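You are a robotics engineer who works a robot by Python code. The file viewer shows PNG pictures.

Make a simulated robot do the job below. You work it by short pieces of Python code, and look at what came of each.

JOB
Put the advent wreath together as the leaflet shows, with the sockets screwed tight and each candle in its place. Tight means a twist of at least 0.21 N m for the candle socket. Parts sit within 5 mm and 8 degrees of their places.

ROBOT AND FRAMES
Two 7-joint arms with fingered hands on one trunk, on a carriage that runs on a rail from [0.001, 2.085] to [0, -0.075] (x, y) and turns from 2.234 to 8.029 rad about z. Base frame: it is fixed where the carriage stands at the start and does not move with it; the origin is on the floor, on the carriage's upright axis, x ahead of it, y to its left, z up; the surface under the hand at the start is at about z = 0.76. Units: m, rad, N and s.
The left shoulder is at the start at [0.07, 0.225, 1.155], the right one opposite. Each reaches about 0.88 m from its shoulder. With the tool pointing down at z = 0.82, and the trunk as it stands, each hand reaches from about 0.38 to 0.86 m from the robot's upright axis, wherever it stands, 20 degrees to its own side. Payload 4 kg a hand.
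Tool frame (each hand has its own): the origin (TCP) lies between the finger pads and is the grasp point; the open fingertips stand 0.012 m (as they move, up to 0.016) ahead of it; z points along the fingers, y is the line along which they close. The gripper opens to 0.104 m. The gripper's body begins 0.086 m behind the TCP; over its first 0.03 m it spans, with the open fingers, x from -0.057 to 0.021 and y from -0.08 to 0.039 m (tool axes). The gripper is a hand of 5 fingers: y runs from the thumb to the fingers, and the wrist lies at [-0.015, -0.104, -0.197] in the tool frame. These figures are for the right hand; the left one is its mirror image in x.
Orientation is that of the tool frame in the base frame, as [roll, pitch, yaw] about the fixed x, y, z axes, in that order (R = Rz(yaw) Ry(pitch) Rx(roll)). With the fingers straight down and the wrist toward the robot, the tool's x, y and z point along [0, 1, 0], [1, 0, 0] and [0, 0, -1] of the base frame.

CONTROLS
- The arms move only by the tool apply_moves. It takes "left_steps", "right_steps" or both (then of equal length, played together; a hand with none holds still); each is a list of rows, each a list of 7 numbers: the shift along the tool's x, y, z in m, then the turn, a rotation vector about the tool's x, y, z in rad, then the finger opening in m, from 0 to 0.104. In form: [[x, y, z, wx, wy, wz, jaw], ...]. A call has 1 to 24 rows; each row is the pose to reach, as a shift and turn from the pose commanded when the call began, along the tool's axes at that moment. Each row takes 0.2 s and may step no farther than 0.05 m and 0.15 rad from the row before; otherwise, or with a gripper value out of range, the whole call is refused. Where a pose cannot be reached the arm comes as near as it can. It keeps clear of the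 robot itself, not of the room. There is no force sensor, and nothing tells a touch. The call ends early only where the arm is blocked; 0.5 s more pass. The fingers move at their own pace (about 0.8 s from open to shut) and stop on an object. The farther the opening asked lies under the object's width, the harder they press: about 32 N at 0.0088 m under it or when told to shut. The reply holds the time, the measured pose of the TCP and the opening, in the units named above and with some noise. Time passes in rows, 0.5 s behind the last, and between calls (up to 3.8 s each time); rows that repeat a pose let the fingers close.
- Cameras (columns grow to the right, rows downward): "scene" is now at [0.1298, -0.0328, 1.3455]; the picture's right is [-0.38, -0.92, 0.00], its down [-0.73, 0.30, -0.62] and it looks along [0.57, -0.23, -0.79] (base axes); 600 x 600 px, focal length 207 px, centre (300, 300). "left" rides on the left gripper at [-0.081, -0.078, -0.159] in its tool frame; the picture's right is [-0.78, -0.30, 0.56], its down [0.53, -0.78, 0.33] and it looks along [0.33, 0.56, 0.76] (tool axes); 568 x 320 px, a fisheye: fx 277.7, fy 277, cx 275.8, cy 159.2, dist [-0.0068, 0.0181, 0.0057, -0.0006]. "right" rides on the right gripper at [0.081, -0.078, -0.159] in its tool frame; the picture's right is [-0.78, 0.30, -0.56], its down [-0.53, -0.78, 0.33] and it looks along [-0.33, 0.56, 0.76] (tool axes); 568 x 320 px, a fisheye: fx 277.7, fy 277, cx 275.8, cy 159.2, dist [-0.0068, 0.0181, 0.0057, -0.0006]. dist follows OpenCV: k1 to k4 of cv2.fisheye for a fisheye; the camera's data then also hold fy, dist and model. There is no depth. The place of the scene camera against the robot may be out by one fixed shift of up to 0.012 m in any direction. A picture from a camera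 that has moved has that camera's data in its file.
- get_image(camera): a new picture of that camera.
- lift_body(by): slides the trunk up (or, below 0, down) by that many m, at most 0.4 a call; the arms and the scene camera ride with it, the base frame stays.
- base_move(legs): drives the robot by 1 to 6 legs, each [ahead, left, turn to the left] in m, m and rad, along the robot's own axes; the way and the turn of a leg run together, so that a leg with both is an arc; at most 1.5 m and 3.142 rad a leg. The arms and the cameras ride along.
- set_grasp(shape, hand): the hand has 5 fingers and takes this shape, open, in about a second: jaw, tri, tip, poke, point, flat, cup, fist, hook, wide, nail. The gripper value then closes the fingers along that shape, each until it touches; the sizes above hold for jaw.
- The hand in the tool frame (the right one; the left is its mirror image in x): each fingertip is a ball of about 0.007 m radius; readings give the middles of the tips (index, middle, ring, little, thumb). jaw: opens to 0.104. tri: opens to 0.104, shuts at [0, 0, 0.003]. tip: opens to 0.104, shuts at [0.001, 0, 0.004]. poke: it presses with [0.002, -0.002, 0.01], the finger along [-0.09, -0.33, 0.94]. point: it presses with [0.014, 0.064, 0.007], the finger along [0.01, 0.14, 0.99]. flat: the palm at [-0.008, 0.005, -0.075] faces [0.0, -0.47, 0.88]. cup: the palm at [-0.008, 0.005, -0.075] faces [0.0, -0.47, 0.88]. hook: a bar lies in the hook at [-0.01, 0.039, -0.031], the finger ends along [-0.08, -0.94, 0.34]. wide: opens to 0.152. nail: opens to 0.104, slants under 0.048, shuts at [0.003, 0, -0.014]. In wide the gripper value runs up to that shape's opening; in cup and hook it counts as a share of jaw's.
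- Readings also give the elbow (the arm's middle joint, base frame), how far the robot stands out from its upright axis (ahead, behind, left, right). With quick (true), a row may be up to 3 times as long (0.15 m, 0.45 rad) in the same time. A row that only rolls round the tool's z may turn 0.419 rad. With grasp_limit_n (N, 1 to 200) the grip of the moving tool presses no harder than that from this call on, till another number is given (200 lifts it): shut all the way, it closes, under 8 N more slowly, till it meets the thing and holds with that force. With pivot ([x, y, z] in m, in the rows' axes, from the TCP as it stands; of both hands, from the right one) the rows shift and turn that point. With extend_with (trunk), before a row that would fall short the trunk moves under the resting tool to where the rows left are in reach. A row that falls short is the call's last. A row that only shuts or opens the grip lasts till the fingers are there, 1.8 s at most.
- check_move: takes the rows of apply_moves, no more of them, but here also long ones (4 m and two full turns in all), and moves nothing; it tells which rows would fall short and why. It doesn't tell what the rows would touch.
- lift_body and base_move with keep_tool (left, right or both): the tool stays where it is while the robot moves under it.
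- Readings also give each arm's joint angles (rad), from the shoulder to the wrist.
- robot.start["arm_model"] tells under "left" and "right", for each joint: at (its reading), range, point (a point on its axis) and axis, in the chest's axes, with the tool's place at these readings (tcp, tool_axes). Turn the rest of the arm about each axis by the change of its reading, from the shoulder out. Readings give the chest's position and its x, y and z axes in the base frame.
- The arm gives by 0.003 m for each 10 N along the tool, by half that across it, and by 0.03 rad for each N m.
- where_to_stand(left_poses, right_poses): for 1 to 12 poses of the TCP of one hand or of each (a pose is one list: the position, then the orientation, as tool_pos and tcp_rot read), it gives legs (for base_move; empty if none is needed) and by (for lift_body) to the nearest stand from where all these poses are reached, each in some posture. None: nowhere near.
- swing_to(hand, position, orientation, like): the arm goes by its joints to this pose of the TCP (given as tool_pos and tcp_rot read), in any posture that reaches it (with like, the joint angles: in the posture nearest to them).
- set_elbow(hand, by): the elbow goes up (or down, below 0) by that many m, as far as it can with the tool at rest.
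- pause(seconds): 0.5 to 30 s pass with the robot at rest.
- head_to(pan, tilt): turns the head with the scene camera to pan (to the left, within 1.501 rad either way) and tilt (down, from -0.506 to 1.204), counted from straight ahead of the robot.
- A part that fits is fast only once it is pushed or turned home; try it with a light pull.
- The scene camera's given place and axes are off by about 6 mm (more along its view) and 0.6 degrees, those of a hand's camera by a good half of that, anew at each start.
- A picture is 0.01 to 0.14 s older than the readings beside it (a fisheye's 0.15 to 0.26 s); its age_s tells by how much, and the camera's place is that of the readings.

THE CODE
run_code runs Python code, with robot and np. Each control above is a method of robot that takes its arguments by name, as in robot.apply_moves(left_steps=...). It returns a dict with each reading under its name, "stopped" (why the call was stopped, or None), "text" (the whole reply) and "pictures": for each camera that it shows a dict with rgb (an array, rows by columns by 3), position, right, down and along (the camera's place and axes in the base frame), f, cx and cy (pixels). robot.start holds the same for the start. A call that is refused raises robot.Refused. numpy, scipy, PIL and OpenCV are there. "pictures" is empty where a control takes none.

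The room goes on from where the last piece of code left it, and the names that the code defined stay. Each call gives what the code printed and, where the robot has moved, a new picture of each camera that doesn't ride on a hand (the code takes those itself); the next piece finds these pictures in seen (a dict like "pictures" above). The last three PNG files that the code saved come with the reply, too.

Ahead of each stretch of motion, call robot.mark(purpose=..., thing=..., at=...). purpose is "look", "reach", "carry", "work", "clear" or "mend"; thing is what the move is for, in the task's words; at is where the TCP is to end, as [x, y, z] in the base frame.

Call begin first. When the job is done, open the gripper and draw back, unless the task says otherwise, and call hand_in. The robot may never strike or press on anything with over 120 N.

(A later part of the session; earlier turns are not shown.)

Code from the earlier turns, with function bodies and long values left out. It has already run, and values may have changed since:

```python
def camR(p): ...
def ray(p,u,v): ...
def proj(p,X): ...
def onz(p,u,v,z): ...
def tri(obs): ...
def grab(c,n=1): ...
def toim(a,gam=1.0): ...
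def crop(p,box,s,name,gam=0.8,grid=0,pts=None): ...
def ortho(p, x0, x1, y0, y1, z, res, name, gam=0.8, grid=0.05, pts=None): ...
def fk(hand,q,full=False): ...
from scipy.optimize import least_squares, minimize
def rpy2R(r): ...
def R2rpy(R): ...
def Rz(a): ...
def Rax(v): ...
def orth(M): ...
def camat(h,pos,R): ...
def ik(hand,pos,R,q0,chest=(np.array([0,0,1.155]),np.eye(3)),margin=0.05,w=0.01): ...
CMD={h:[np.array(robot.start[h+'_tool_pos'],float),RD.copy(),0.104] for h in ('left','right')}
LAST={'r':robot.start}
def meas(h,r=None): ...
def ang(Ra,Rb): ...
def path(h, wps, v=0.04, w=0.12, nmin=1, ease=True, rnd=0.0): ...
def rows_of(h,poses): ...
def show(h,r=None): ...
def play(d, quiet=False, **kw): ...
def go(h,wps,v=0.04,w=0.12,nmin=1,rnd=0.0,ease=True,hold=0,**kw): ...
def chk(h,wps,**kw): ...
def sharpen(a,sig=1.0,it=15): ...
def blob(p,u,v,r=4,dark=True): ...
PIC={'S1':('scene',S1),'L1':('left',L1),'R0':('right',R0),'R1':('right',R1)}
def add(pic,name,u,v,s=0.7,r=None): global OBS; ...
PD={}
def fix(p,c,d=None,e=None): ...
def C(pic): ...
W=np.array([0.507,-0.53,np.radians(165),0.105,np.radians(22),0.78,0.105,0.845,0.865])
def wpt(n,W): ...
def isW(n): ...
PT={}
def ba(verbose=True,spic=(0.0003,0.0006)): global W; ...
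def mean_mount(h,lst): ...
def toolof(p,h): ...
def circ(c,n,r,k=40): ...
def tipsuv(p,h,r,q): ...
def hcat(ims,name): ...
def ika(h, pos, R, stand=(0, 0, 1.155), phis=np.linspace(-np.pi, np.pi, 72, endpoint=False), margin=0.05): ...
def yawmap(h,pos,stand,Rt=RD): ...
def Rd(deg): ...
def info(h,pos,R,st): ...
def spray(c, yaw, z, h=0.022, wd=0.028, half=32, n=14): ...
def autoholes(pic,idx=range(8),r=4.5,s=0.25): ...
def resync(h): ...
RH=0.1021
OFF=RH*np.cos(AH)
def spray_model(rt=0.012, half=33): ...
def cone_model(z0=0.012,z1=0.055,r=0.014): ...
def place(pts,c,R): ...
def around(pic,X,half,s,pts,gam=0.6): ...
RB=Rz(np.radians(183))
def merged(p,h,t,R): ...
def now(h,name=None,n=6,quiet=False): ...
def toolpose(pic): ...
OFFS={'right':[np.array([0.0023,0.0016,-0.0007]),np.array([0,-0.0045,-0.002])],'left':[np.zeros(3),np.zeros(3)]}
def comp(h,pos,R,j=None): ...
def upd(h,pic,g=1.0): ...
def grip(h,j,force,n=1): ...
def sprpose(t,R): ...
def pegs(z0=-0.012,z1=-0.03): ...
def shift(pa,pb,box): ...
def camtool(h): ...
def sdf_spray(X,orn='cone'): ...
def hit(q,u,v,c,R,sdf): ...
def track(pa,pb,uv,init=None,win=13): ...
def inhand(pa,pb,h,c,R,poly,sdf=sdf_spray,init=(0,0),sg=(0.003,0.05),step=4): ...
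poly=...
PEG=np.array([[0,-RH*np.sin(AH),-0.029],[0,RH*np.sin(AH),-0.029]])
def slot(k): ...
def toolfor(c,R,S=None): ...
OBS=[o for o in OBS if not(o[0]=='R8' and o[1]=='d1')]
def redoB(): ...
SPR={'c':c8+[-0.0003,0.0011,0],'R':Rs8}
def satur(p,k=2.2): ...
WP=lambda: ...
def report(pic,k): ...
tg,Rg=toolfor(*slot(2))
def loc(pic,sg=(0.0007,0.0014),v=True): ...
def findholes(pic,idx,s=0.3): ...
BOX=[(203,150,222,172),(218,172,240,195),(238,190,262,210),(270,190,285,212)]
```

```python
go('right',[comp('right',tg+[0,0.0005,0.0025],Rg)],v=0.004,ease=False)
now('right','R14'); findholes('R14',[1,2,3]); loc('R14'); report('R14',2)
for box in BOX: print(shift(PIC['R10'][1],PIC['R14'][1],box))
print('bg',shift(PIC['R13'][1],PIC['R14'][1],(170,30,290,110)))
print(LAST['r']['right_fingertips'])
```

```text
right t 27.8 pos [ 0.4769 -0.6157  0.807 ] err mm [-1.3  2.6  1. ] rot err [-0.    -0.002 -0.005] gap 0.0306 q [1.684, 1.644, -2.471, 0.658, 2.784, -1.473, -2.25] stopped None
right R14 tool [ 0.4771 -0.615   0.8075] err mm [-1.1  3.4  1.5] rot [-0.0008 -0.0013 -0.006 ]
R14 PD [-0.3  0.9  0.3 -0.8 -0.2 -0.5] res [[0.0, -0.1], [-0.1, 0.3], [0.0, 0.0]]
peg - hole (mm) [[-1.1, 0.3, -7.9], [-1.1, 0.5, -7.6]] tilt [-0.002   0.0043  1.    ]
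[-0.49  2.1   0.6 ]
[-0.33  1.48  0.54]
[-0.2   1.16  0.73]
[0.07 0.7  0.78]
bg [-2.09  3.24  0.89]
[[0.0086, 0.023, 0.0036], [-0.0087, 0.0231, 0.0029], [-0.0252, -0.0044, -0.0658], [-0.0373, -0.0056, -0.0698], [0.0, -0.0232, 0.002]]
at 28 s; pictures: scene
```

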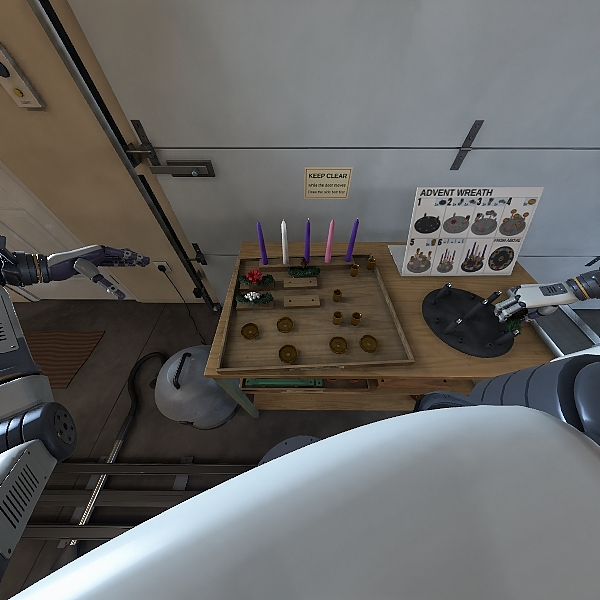

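```python
for k in ('R11','R12','R13','R14'):
    c,Rs=inhand(PIC['R10'][1],PIC[k][1],'right',SPR['c'],SPR['R'],poly,init=(1,1) if k=='R13' else (0,0),sg=(0.002,0.03))
    t,R=toolpose(k); pg=place(PEG,t+R@c,R@Rs); hs=np.array([wpt('h4',W),wpt('h5',W)])
    print(k,((pg-hs)*1000).round(1).tolist(),(R@Rs)[:,2])
X=place(np.array([[0,-0.045,0.012],[0.007,-0.015,0.012]]),*sprpose(*toolpose('R13')))
print(proj(C('R14'),X)-proj(C('R13'),X), proj(C('R13'),X)-proj(C('R12'),X))
hcat([crop(PIC[k][1],(180,130,290,240),5,None,grid=20,gam=0.5) for k in ('R12','R13','R14')],'a.png')
PIC['S5']=('scene',grab('scene',12))
hcat([around('S5',slot(2)[0],35,12,None)],'b.png')
```

```text
n 132 rms px 0.16 dt mm [-0.   0.2  0.2] drot deg [-0.1  0.1 -0.1] sd [0.1 0.3 0.5] [0.2 0.3 0.2]
R11 [[0.3, -0.3, -4.9], [0.4, 0.2, -4.9]] [-0.0013 -0.0033  1.    ]
n 116 rms px 0.22 dt mm [0.  0.2 0.1] drot deg [-0.1  0.2 -0.3] sd [0.1 0.3 0.5] [0.2 0.3 0.2]
R12 [[-0.4, 1.4, -12.1], [-0.3, 1.9, -12.0]] [-0.0008 -0.001   1.    ]
n 89 rms px 0.47 dt mm [-1.  -0.3 -0.5] drot deg [ 0.2  0.3 -0.1] sd [0.2 0.3 0.6] [0.3 0.4 0.3]
R13 [[0.1, 0.9, -12.7], [0.1, 1.0, -12.7]] [0.0019 0.0067 1.    ]
n 84 rms px 0.38 dt mm [-0.2  0.   0.6] drot deg [ 0.2 -0.1 -1.1] sd [0.1 0.4 0.7] [0.4 0.4 0.4]
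R14 [[-1.0, -0.6, -8.5], [-0.7, 1.0, -8.2]] [-0.0027  0.0082  1.    ]
[[-2.5014  1.0319]
 [-3.4212  0.1652]] [[1.2516 0.0631]
 [1.4712 0.1762]]
at 28 s; pictures: a.png, b.png
```

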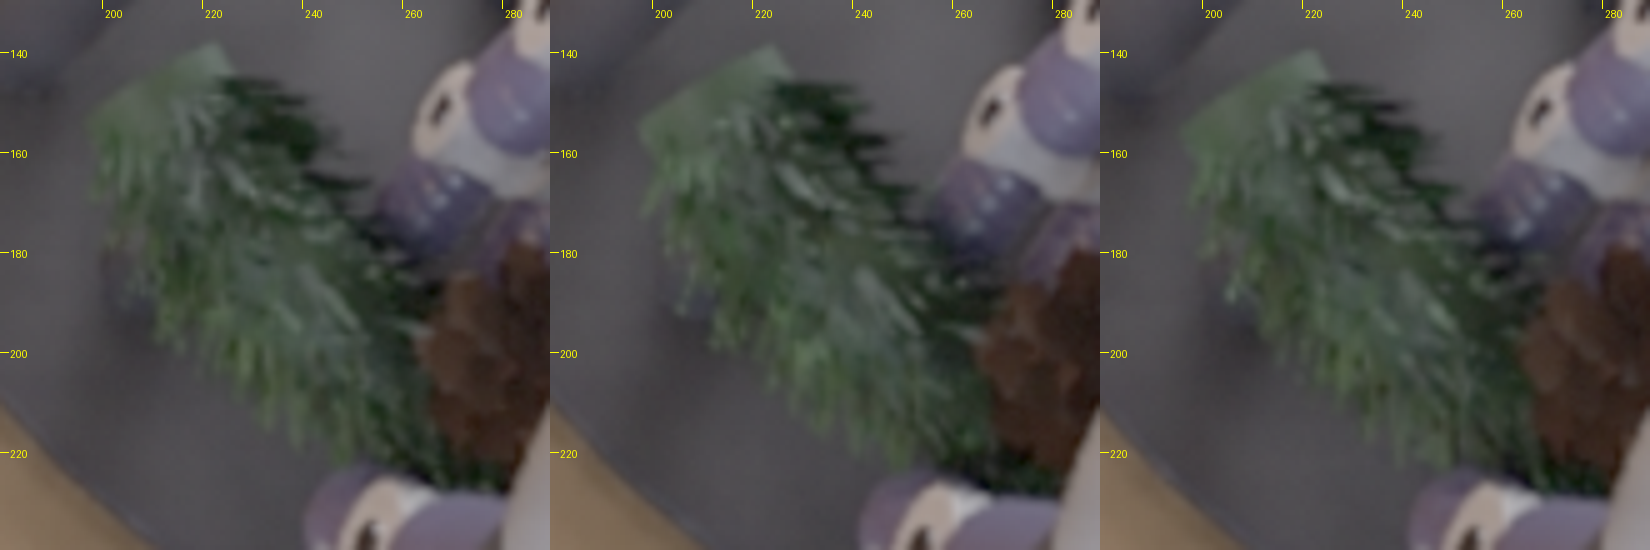

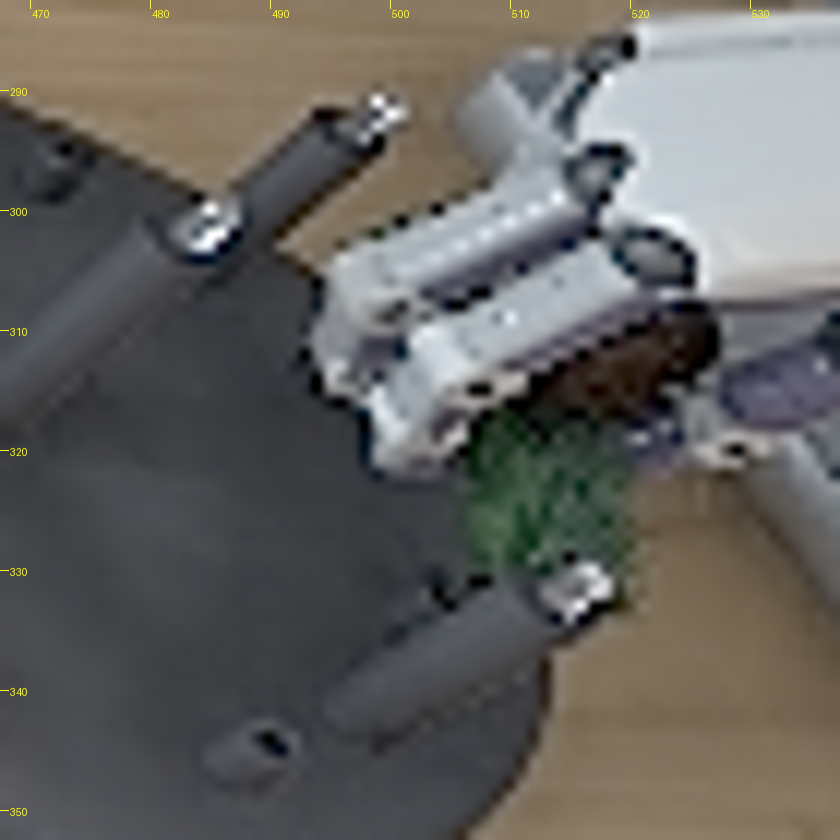

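```python
def carry(a,b,names=None,s=0.3,win=15):
    ob=[o for o in OBS if o[0]==a and (isW(o[1]) or o[1] in PT) and (names is None or o[1] in names)]
    X=np.array([wpt(o[1],W) if isW(o[1]) else PT[o[1]] for o in ob]); uv=np.array([o[2:4] for o in ob])
    init=uv+proj(C(b),X)-proj(C(a),X)
    o2,ok,er=track(PIC[a][1],PIC[b][1],uv,init,win)
    for o,w,k,i in zip(ob,o2,ok,init):
        if k and np.linalg.norm(w-i)<4 and 3<w[0]<565 and 3<w[1]<317: add(b,o[1],w[0],w[1],max(s,o[4]*0.7))
add('R12','p2',223.8,89.7,0.4)
for k in ('R13','R14'): carry('R12',k,['p2']); loc(k); print(toolpose(k)[0])
loc('R12'); print(toolpose('R12')[0])
robot.mark(purpose='work',thing='cone spray, pressed home',at=tg.tolist())
tg2=tg+[0,0.0002,0]
go('right',[comp('right',tg2+[0,0,0.017],Rg)],v=0.005,ease=False,grasp_limit_n=32)
go('right',[comp('right',tg2+[0,0,-0.012],Rg)],v=0.004,ease=False,hold=2)
now('right','R15'); findholes('R15',[1,2,3]); carry('R12','R15',['p2']); loc('R15'); print(toolpose('R15')[0]); report('R15',2)
for box in BOX: print(shift(PIC['R10'][1],PIC['R15'][1],box))
print(LAST['r']['right_fingertips'])
hcat([crop(PIC[k][1],(180,80,320,250),5,None,grid=20,gam=0.5) for k in ('R13','R15')],'a.png')
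```

```text
R13 PD [-0.6  1.5 -0.1  0.4  1.4  0.4] res [[0.3, -0.4], [0.1, 0.1], [0.3, -0.0], [-0.6, 0.3]]
[ 0.4775 -0.6149  0.801 ]
R14 PD [-0.9  1.2  0.2 -0.3  0.8  0.3] res [[0.1, -0.2], [0.1, 0.2], [0.4, -0.2], [-0.6, 0.2]]
[ 0.477  -0.6161  0.8065]
R12 PD [ 0.6  1.  -0.2 -0.1  1.5  0.8] res [[0.3, 0.0], [0.1, -0.2], [-0.0, -0.0], [-0.3, 0.3]]
[ 0.478  -0.615   0.8024]
right t 28.7 pos [ 0.4775 -0.6161  0.8222] err mm [-0.7  2.5  1.7] rot err [-0.    -0.002 -0.005] gap 0.0288 q [1.691, 1.688, -2.327, 0.689, 2.639, -1.499, -2.185] stopped None
right t 31.9 pos [ 0.4784 -0.6132  0.8011] err mm [0.2 5.4 9.6] rot err [-0.003 -0.007 -0.003] gap 0.0293 q [2.655, 1.887, -2.566, 0.623, 1.918, -1.674, -2.068] stopped None
right R15 tool [ 0.4784 -0.6136  0.8012] err mm [0.3 5.1 9.7] rot [-0.0034 -0.0069 -0.004 ]
R15 PD [-1.1  1.1  0.1 -0.5  0.7  0.3] res [[0.2, -0.1], [0.1, 0.1], [0.3, -0.0], [-0.6, 0.1]]
[ 0.4781 -0.6147  0.8002]
peg - hole (mm) [[-0.1, 1.3, -14.6], [-0.1, 1.6, -13.9]] tilt [-0.0081  0.0059  0.9999]
[1.57 0.48 0.57]
[1.4  0.72 0.66]
[0.79 0.42 0.67]
[1.92 1.39 0.62]
[[0.0082, 0.0219, 0.0042], [-0.009, 0.0214, 0.0037], [-0.0252, -0.0044, -0.0658], [-0.0373, -0.0056, -0.0698], [0.0, -0.0232, 0.002]]
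at 32 s; pictures: scene, a.png
```

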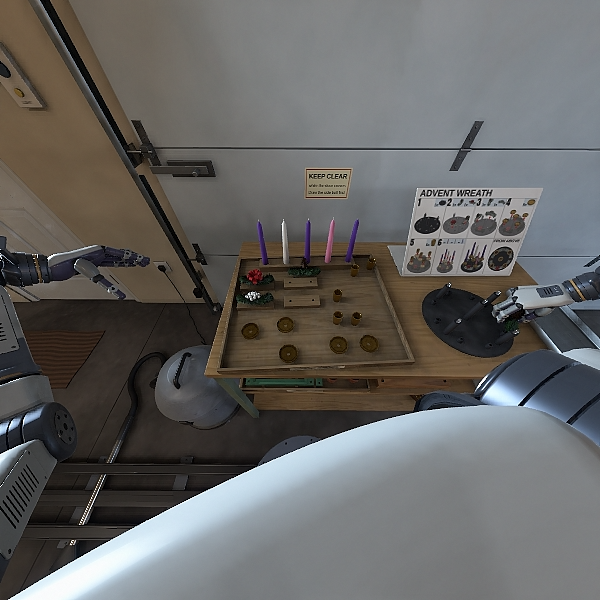

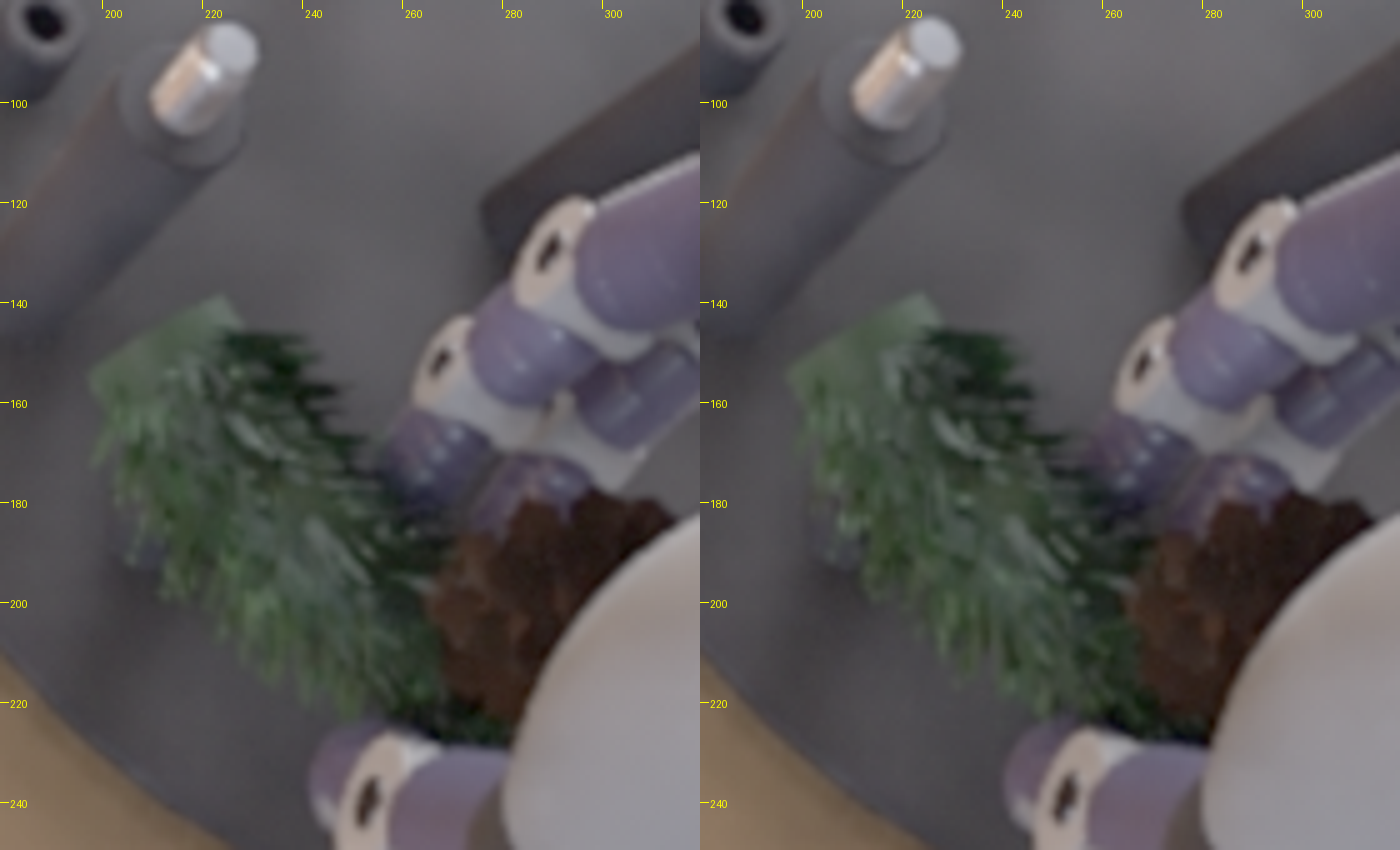

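```python
p0,Rc,_=CMD['right']
go('right',[(np.r_[p0[:2]+[0,0.001],0.8003],None,None)],v=0.004,ease=False)
grip('right',0.0,2,n=2)
now('right','R16'); findholes('R16',[1,2,3]); carry('R12','R16',['p2']); loc('R16'); print(toolpose('R16')[0])
go('right',[(CMD['right'][0]+[0,0,0.007],None,None)],v=0.0025,ease=False)
now('right','R17'); findholes('R17',[1,2,3]); carry('R12','R17',['p2']); loc('R17'); print(toolpose('R17')[0])
for box in BOX: print(shift(PIC['R16'][1],PIC['R17'][1],box))
X=place(np.array([[0,-0.045,0.012],[0.007,-0.015,0.012]]),*sprpose(*toolpose('R16')))
print('if fixed',proj(C('R17'),X)-proj(C('R16'),X))
print(LAST['r']['right_fingertips'])
hcat([crop(PIC[k][1],(180,80,320,250),5,None,grid=20,gam=0.5) for k in ('R16','R17')],'a.png')
```

```text
right t 32.9 pos [ 0.4775 -0.6137  0.8021] err mm [-0.7  3.9  1.8] rot err [-0.001 -0.001 -0.005] gap 0.0289 q [2.602, 1.894, -2.512, 0.658, 1.916, -1.672, -2.047] stopped None
right t 33.7 pos [ 0.4774 -0.6132  0.8024] err mm [-0.8  4.4  2.1] rot err [-0.    -0.002 -0.005] gap 0.0328 q [2.602, 1.894, -2.51, 0.66, 1.916, -1.672, -2.047] stopped None
[[0.0084, 0.0231, 0.0045], [-0.009, 0.023, 0.0042], [-0.0247, -0.0025, -0.0655], [-0.0372, -0.0049, -0.0709], [-0.0004, -0.0247, 0.0029]]
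right R16 tool [ 0.4779 -0.6129  0.8019] err mm [-0.3  4.8  1.6] rot [-0.0016 -0.0033 -0.0056]
R16 PD [-0.8  1.1 -0.2 -0.   1.2  0.6] res [[0.4, -0.2], [0.1, 0.1], [0.2, -0.1], [-0.6, 0.2]]
[ 0.4776 -0.614   0.8014]
right t 34.8 pos [ 0.4769 -0.6151  0.8103] err mm [-1.3  2.5  3. ] rot err [ 0.    -0.004 -0.003] gap 0.0345 q [2.571, 1.892, -2.473, 0.675, 1.916, -1.681, -2.035] stopped None
right R17 tool [ 0.477  -0.6144  0.8094] err mm [-1.1  3.2  2.1] rot [-0.0012 -0.0038 -0.0038]
R17 PD [-0.8  0.5  0.4 -0.8  0.4  0.4] res [[0.0, 0.1], [0.1, 0.1], [0.4, -0.1], [-0.5, 0.1]]
[ 0.4768 -0.6149  0.8085]
[-2.28  0.32  0.81]
[-1.77 -0.22  0.61]
[-2.21 -0.63  0.76]
[-1.99 -0.08  0.57]
if fixed [[-2.969   2.3414]
 [-4.1117  1.2015]]
[[0.0089, 0.0243, 0.0041], [-0.0084, 0.0239, 0.0036], [-0.0252, -0.0069, -0.0601], [-0.0362, -0.0072, -0.0669], [0.0012, -0.0259, 0.0029]]
at 35 s; pictures: scene, a.png
```

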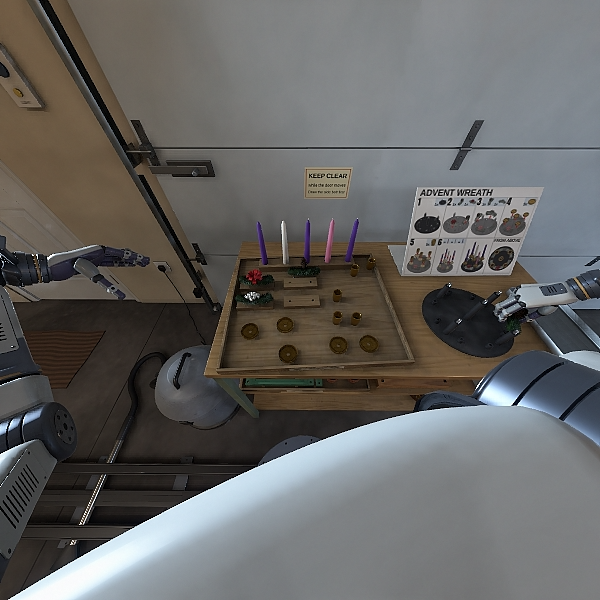

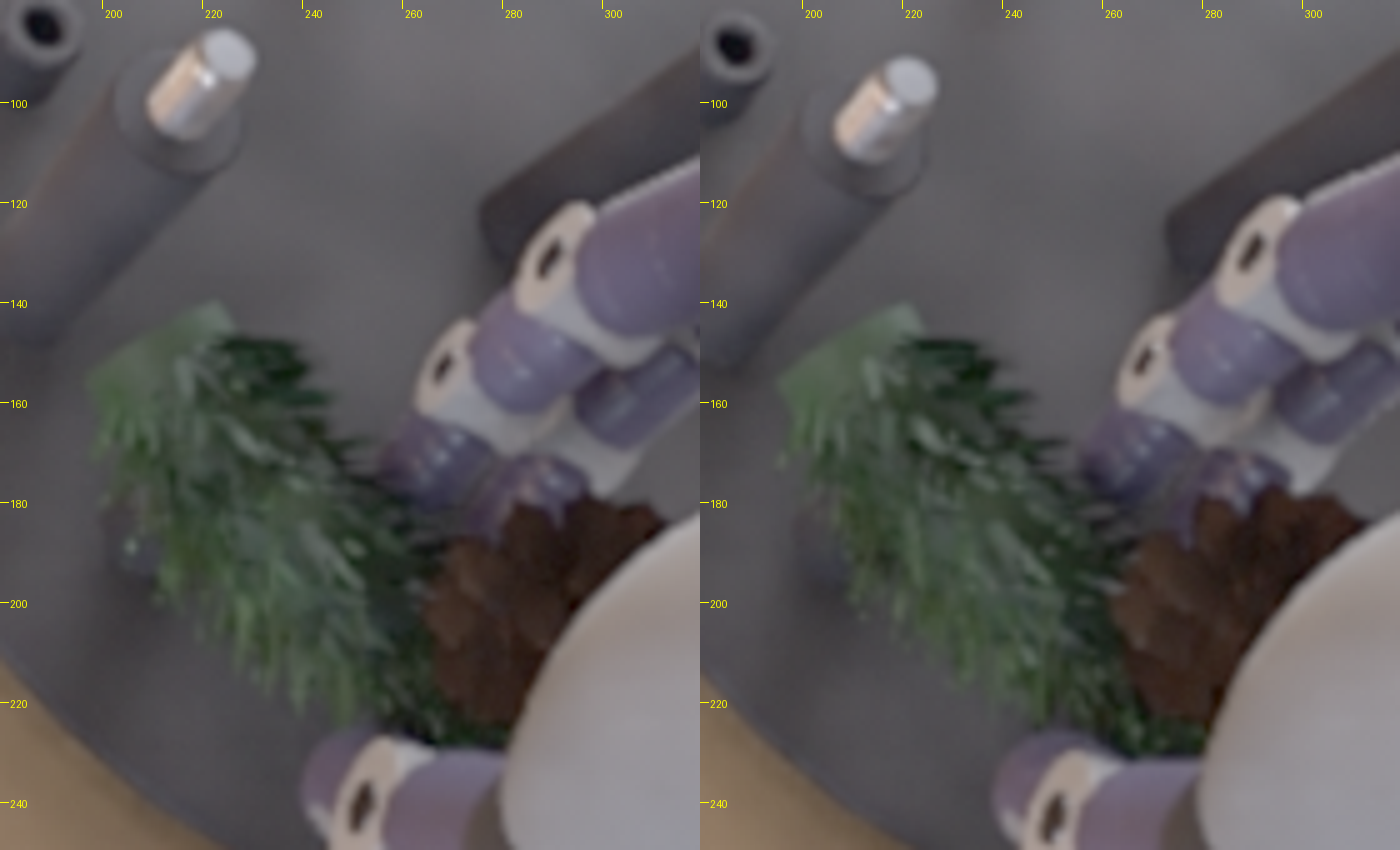

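```python
PIC['S6']=('scene',grab('scene',12))
robot.mark(purpose='clear',thing='cone spray',at=(tg+[0,0,0.12]).tolist())
grip('right',0.048,25)
now('right','R18'); PIC['S7']=('scene',grab('scene',12))
for box in BOX: print(shift(PIC['R17'][1],PIC['R18'][1],box))
print('bg',shift(PIC['R17'][1],PIC['R18'][1],(170,30,270,110)))
print('scene',shift(PIC['S6'][1],PIC['S7'][1],(506,319,517,329)),shift(PIC['S6'][1],PIC['S7'][1],(440,290,490,350)))
hcat([crop(PIC[k][1],(180,80,320,250),5,None,grid=20,gam=0.5) for k in ('R17','R18')],'a.png')
hcat([around(k,slot(2)[0],25,14,None) for k in ('S6','S7')],'b.png')
```

```text
right t 36.1 pos [ 0.4768 -0.6151  0.8107] err mm [-1.4  2.5  3.4] rot err [ 0.    -0.004 -0.003] gap 0.0479 q [2.571, 1.892, -2.471, 0.674, 1.916, -1.681, -2.035] stopped None
[[0.0085, 0.0314, 0.0042], [-0.0086, 0.0311, 0.0043], [-0.0249, -0.007, -0.0561], [-0.0361, -0.0076, -0.0622], [0.0, -0.0316, 0.0042]]
right R18 tool [ 0.477  -0.6144  0.8099] err mm [-1.2  3.2  2.6] rot [-0.0012 -0.0039 -0.004 ]
[-0.07  3.81  0.71]
[-0.6   3.58  0.42]
[-1.36  3.1   0.62]
[-0.97  4.11  0.52]
bg [-0.16  0.31  0.96]
scene [-2.1   0.79  0.58] [-0.04 -0.04  0.94]
at 36 s; pictures: scene, a.png, b.png
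```

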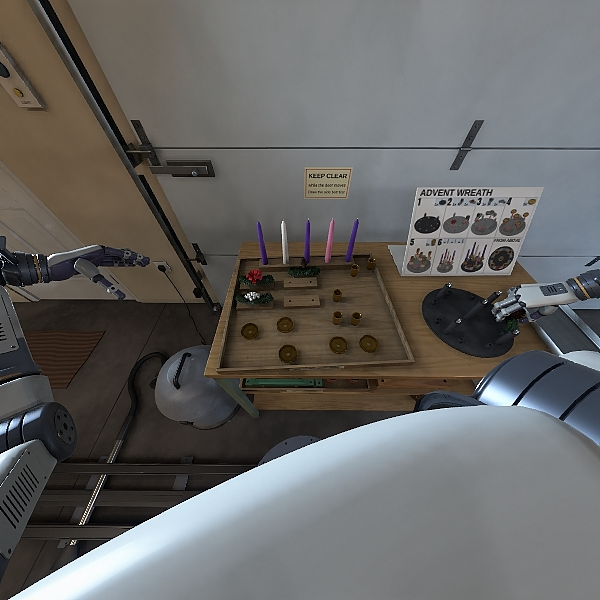

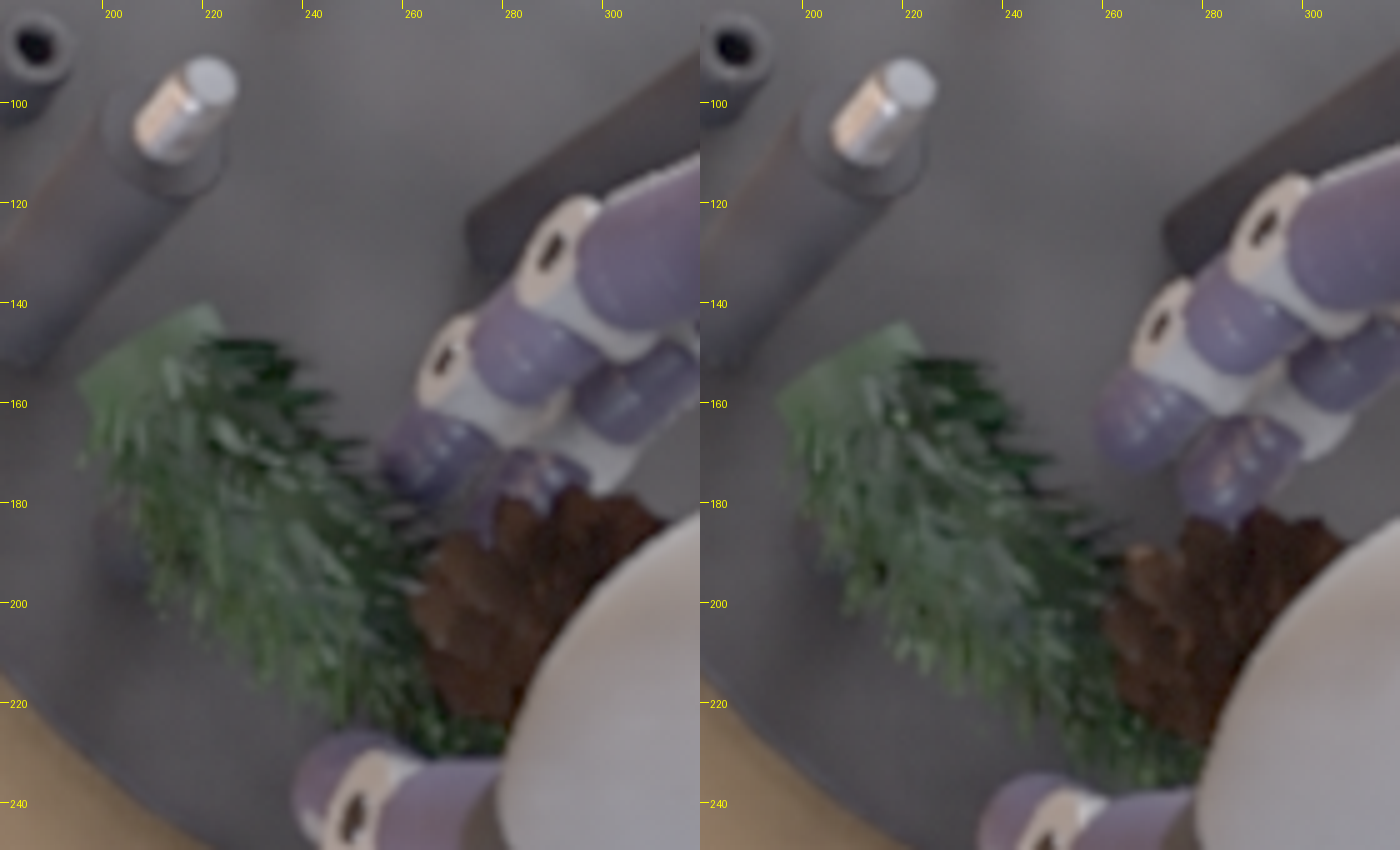

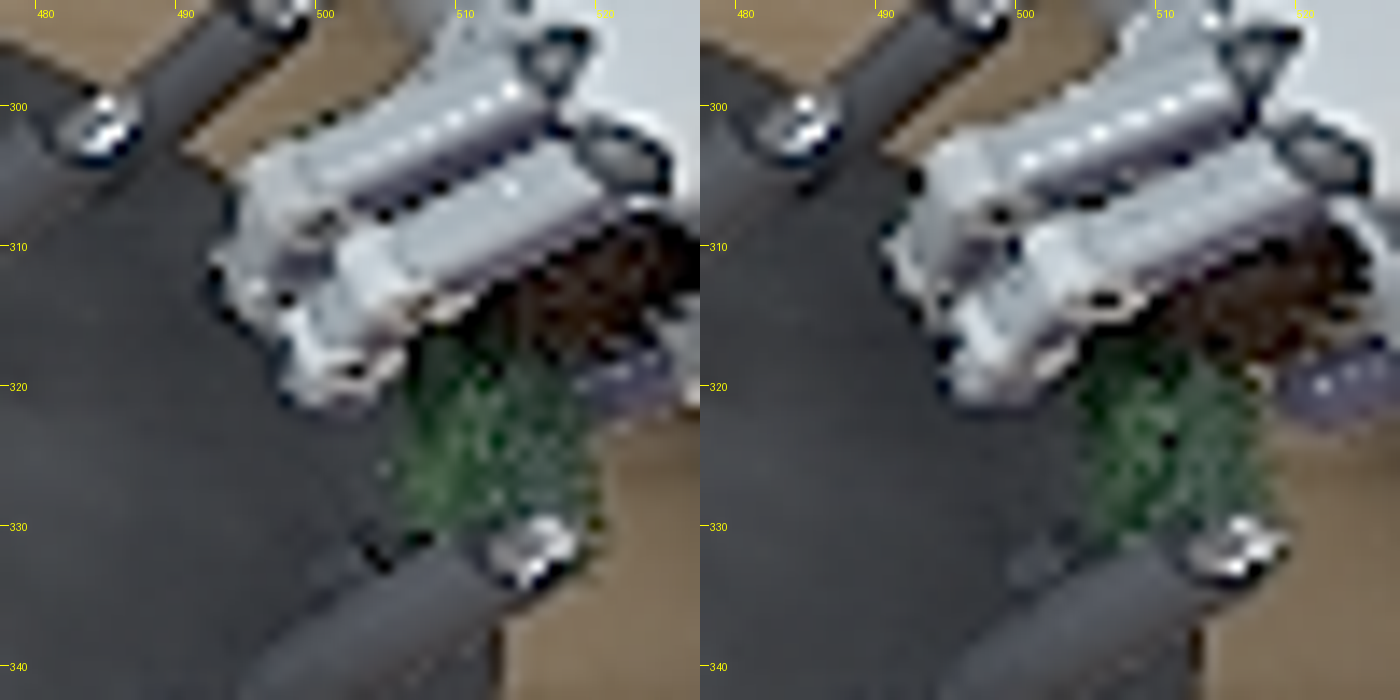

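```python
OFFS['right']=[np.array([0.0,0.0025,0.0]),np.array([0.001,-0.002,-0.004])]
go('right',[(CMD['right'][0]+[0,0,0.065],None,0.055),(CMD['right'][0]+[0.0,0.01,0.11],Rd(66),0.07)],v=0.03,rnd=0.5)
now('right','R19'); findholes('R19',[1,2,3]); loc('R19')
M=place(np.r_[spray_model(0.010,32),cone_model()],*slot(2))
a=around('R19',slot(2)[0],70,6,M)
PIC['S8']=('scene',grab('scene',12))
hcat([a,around('S8',slot(2)[0],35,12,M)],'a.png')
cC=np.array([0.6385,0.1755,0.8005])
def rings(rs,zs,c=(RH-OFF,0)): return np.concatenate([circ([c[0],c[1],z],[0,0,1],r,24) for r,z in zip(rs,zs)])
M=place(np.r_[spray_model(0.010,32),cone_model(),rings([0.028],[0.025])],cC,RB)
hcat([around('R4',cC+[0,0,0.02],50,8,M),around('L3',cC+[0,0,0.02],40,10,M)],'b.png')
hcat([around('L2',cC+[0,0,0.02],40,10,M),around('S1',cC+[0,0,0.02],27,15,M)],'c.png')
q=C('L4'); t8,R8_=toolpose('R8')
for uv in [(473.6,124.5),(485.3,129),(457.2,121),(453,133),(480,153.8)]:
    o=R8_.T@(q['position']-t8); d=R8_.T@ray(q,*uv)
    print([ (o+d*(x-o[0])/d[0]).round(4).tolist() for x in (-0.018,0.014)])
```

```text
right t 37.7 pos [ 0.476  -0.6034  0.9198] err mm [-2.2  4.2  2.5] rot err [-0.    -0.007 -0.006] gap 0.0697 q [2.314, 1.962, -1.878, 0.977, 1.785, -1.805, -1.614] stopped None
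right R19 tool [ 0.4756 -0.6033  0.9201] err mm [-2.6  4.4  2.8] rot [-0.0007 -0.0074 -0.005 ]
R19 PD [-0.4  4.3 -1.  -0.8 -0.4 -1.2] res [[2.6, -5.4], [-1.5, 0.6], [-0.1, 0.4]]
[[-0.018, 0.0182, -0.0381], [0.014, 0.0099, -0.0517]]
[[-0.018, -0.0056, -0.0488], [0.014, -0.0124, -0.0617]]
[[-0.018, 0.05, -0.0183], [0.014, 0.0397, -0.0331]]
[[-0.018, 0.0429, 0.0079], [0.014, 0.0331, -0.0086]]
[[-0.018, -0.0274, -0.0045], [0.014, -0.0328, -0.0201]]
at 38 s; pictures: scene, a.png, b.png, c.png
```

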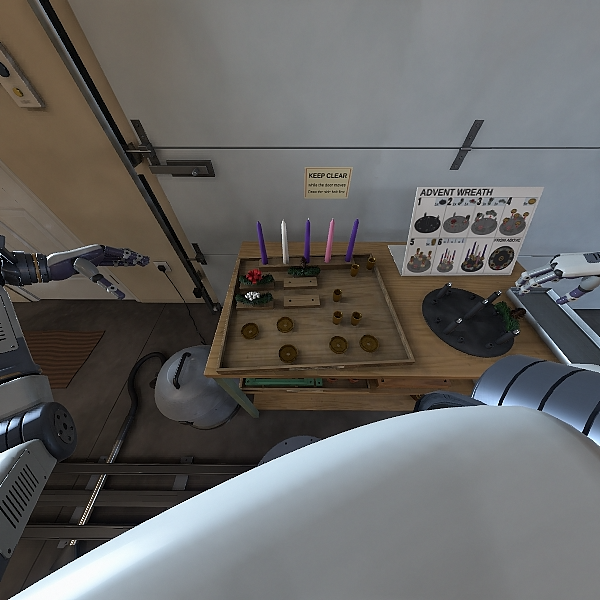

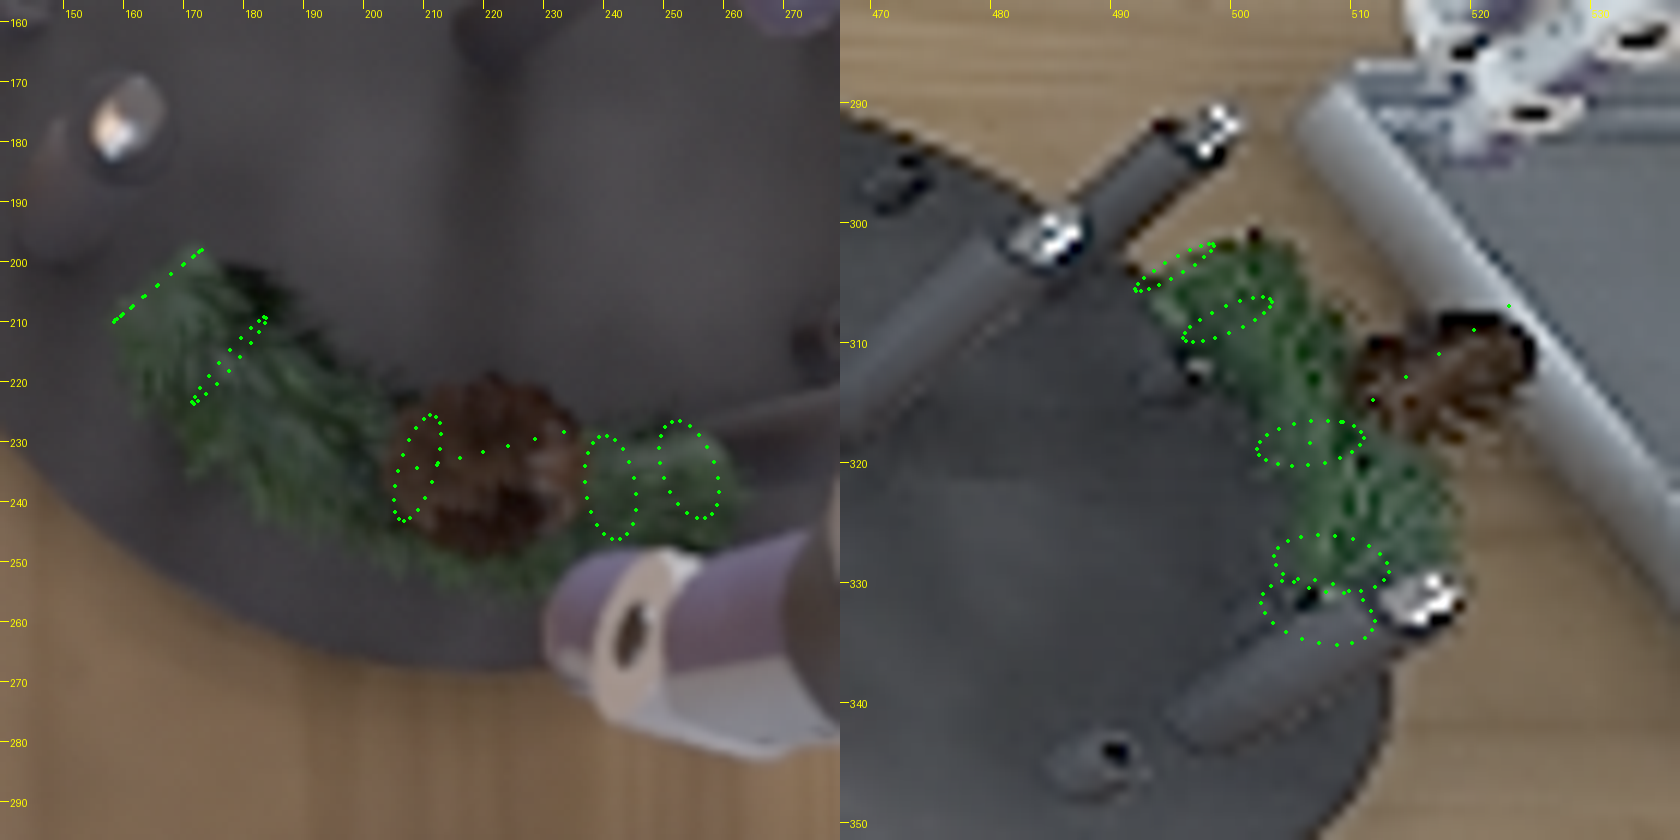

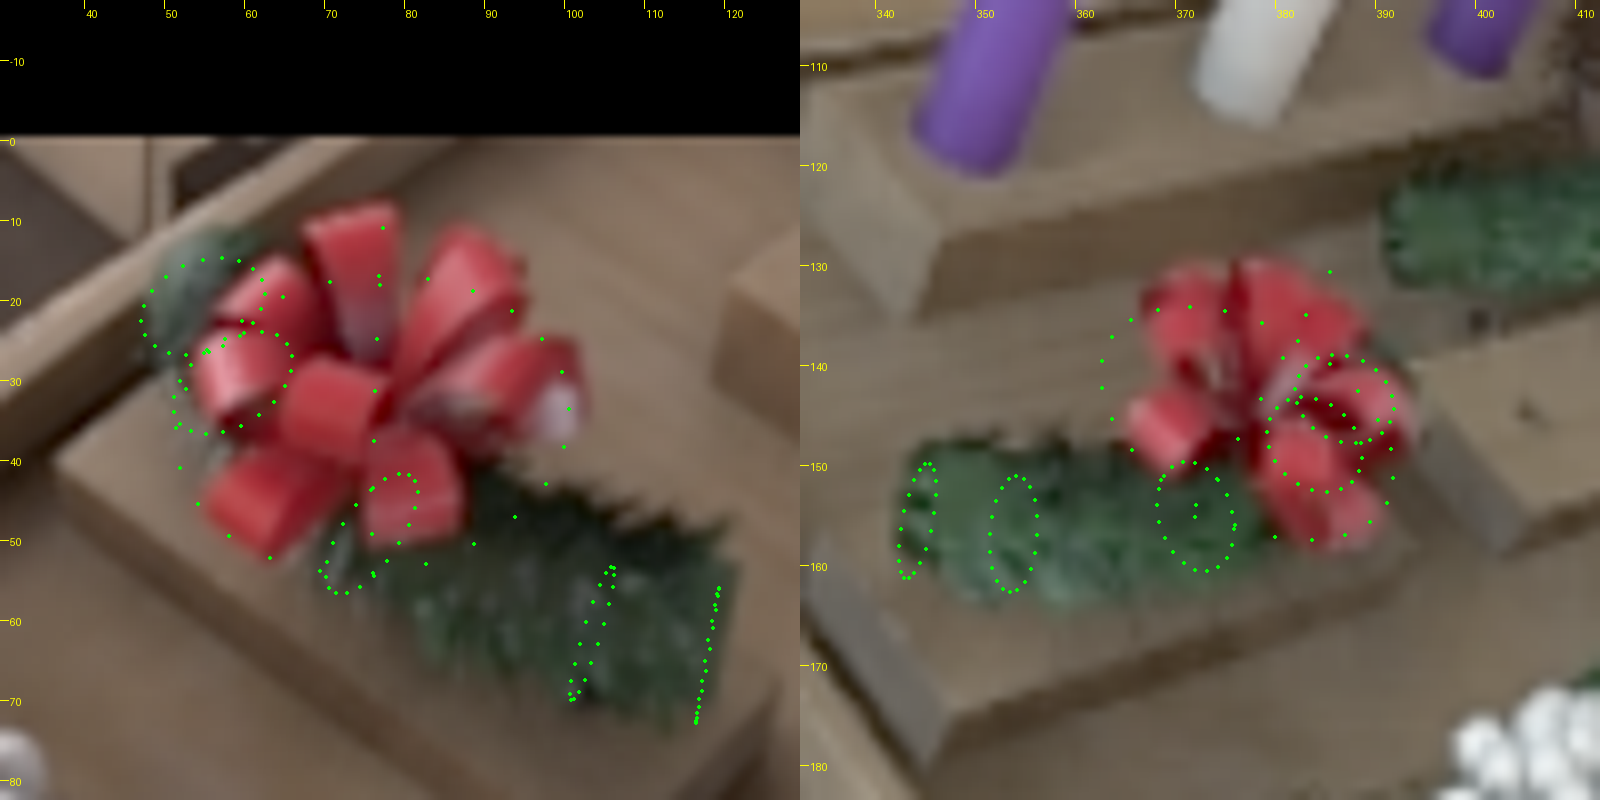

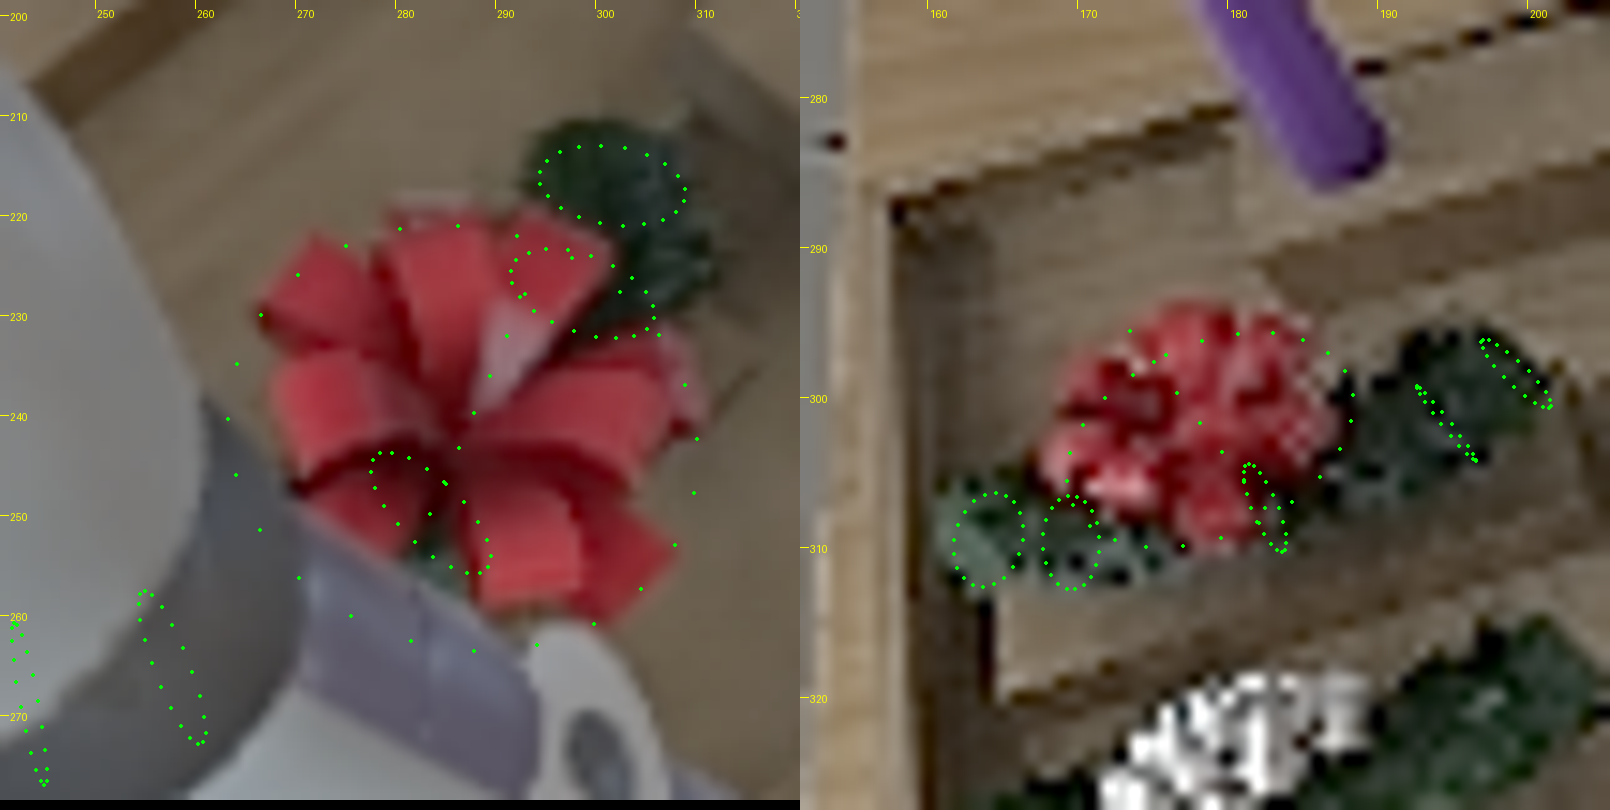

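```python
OBS=[o for o in OBS if o[0]!='R19']; PD.pop('R19',None)
crop(PIC['R19'][1],(100,60,340,300),6,'a.png',grid=10,gam=0.5,pts=proj(C('R19'),WP()))
crop(PIC['S8'][1],(415,270,535,365),12,'b.png',grid=10,gam=0.6,pts=proj(C('S8'),WP()))
```

```text
at 38 s; pictures: a.png, b.png
```

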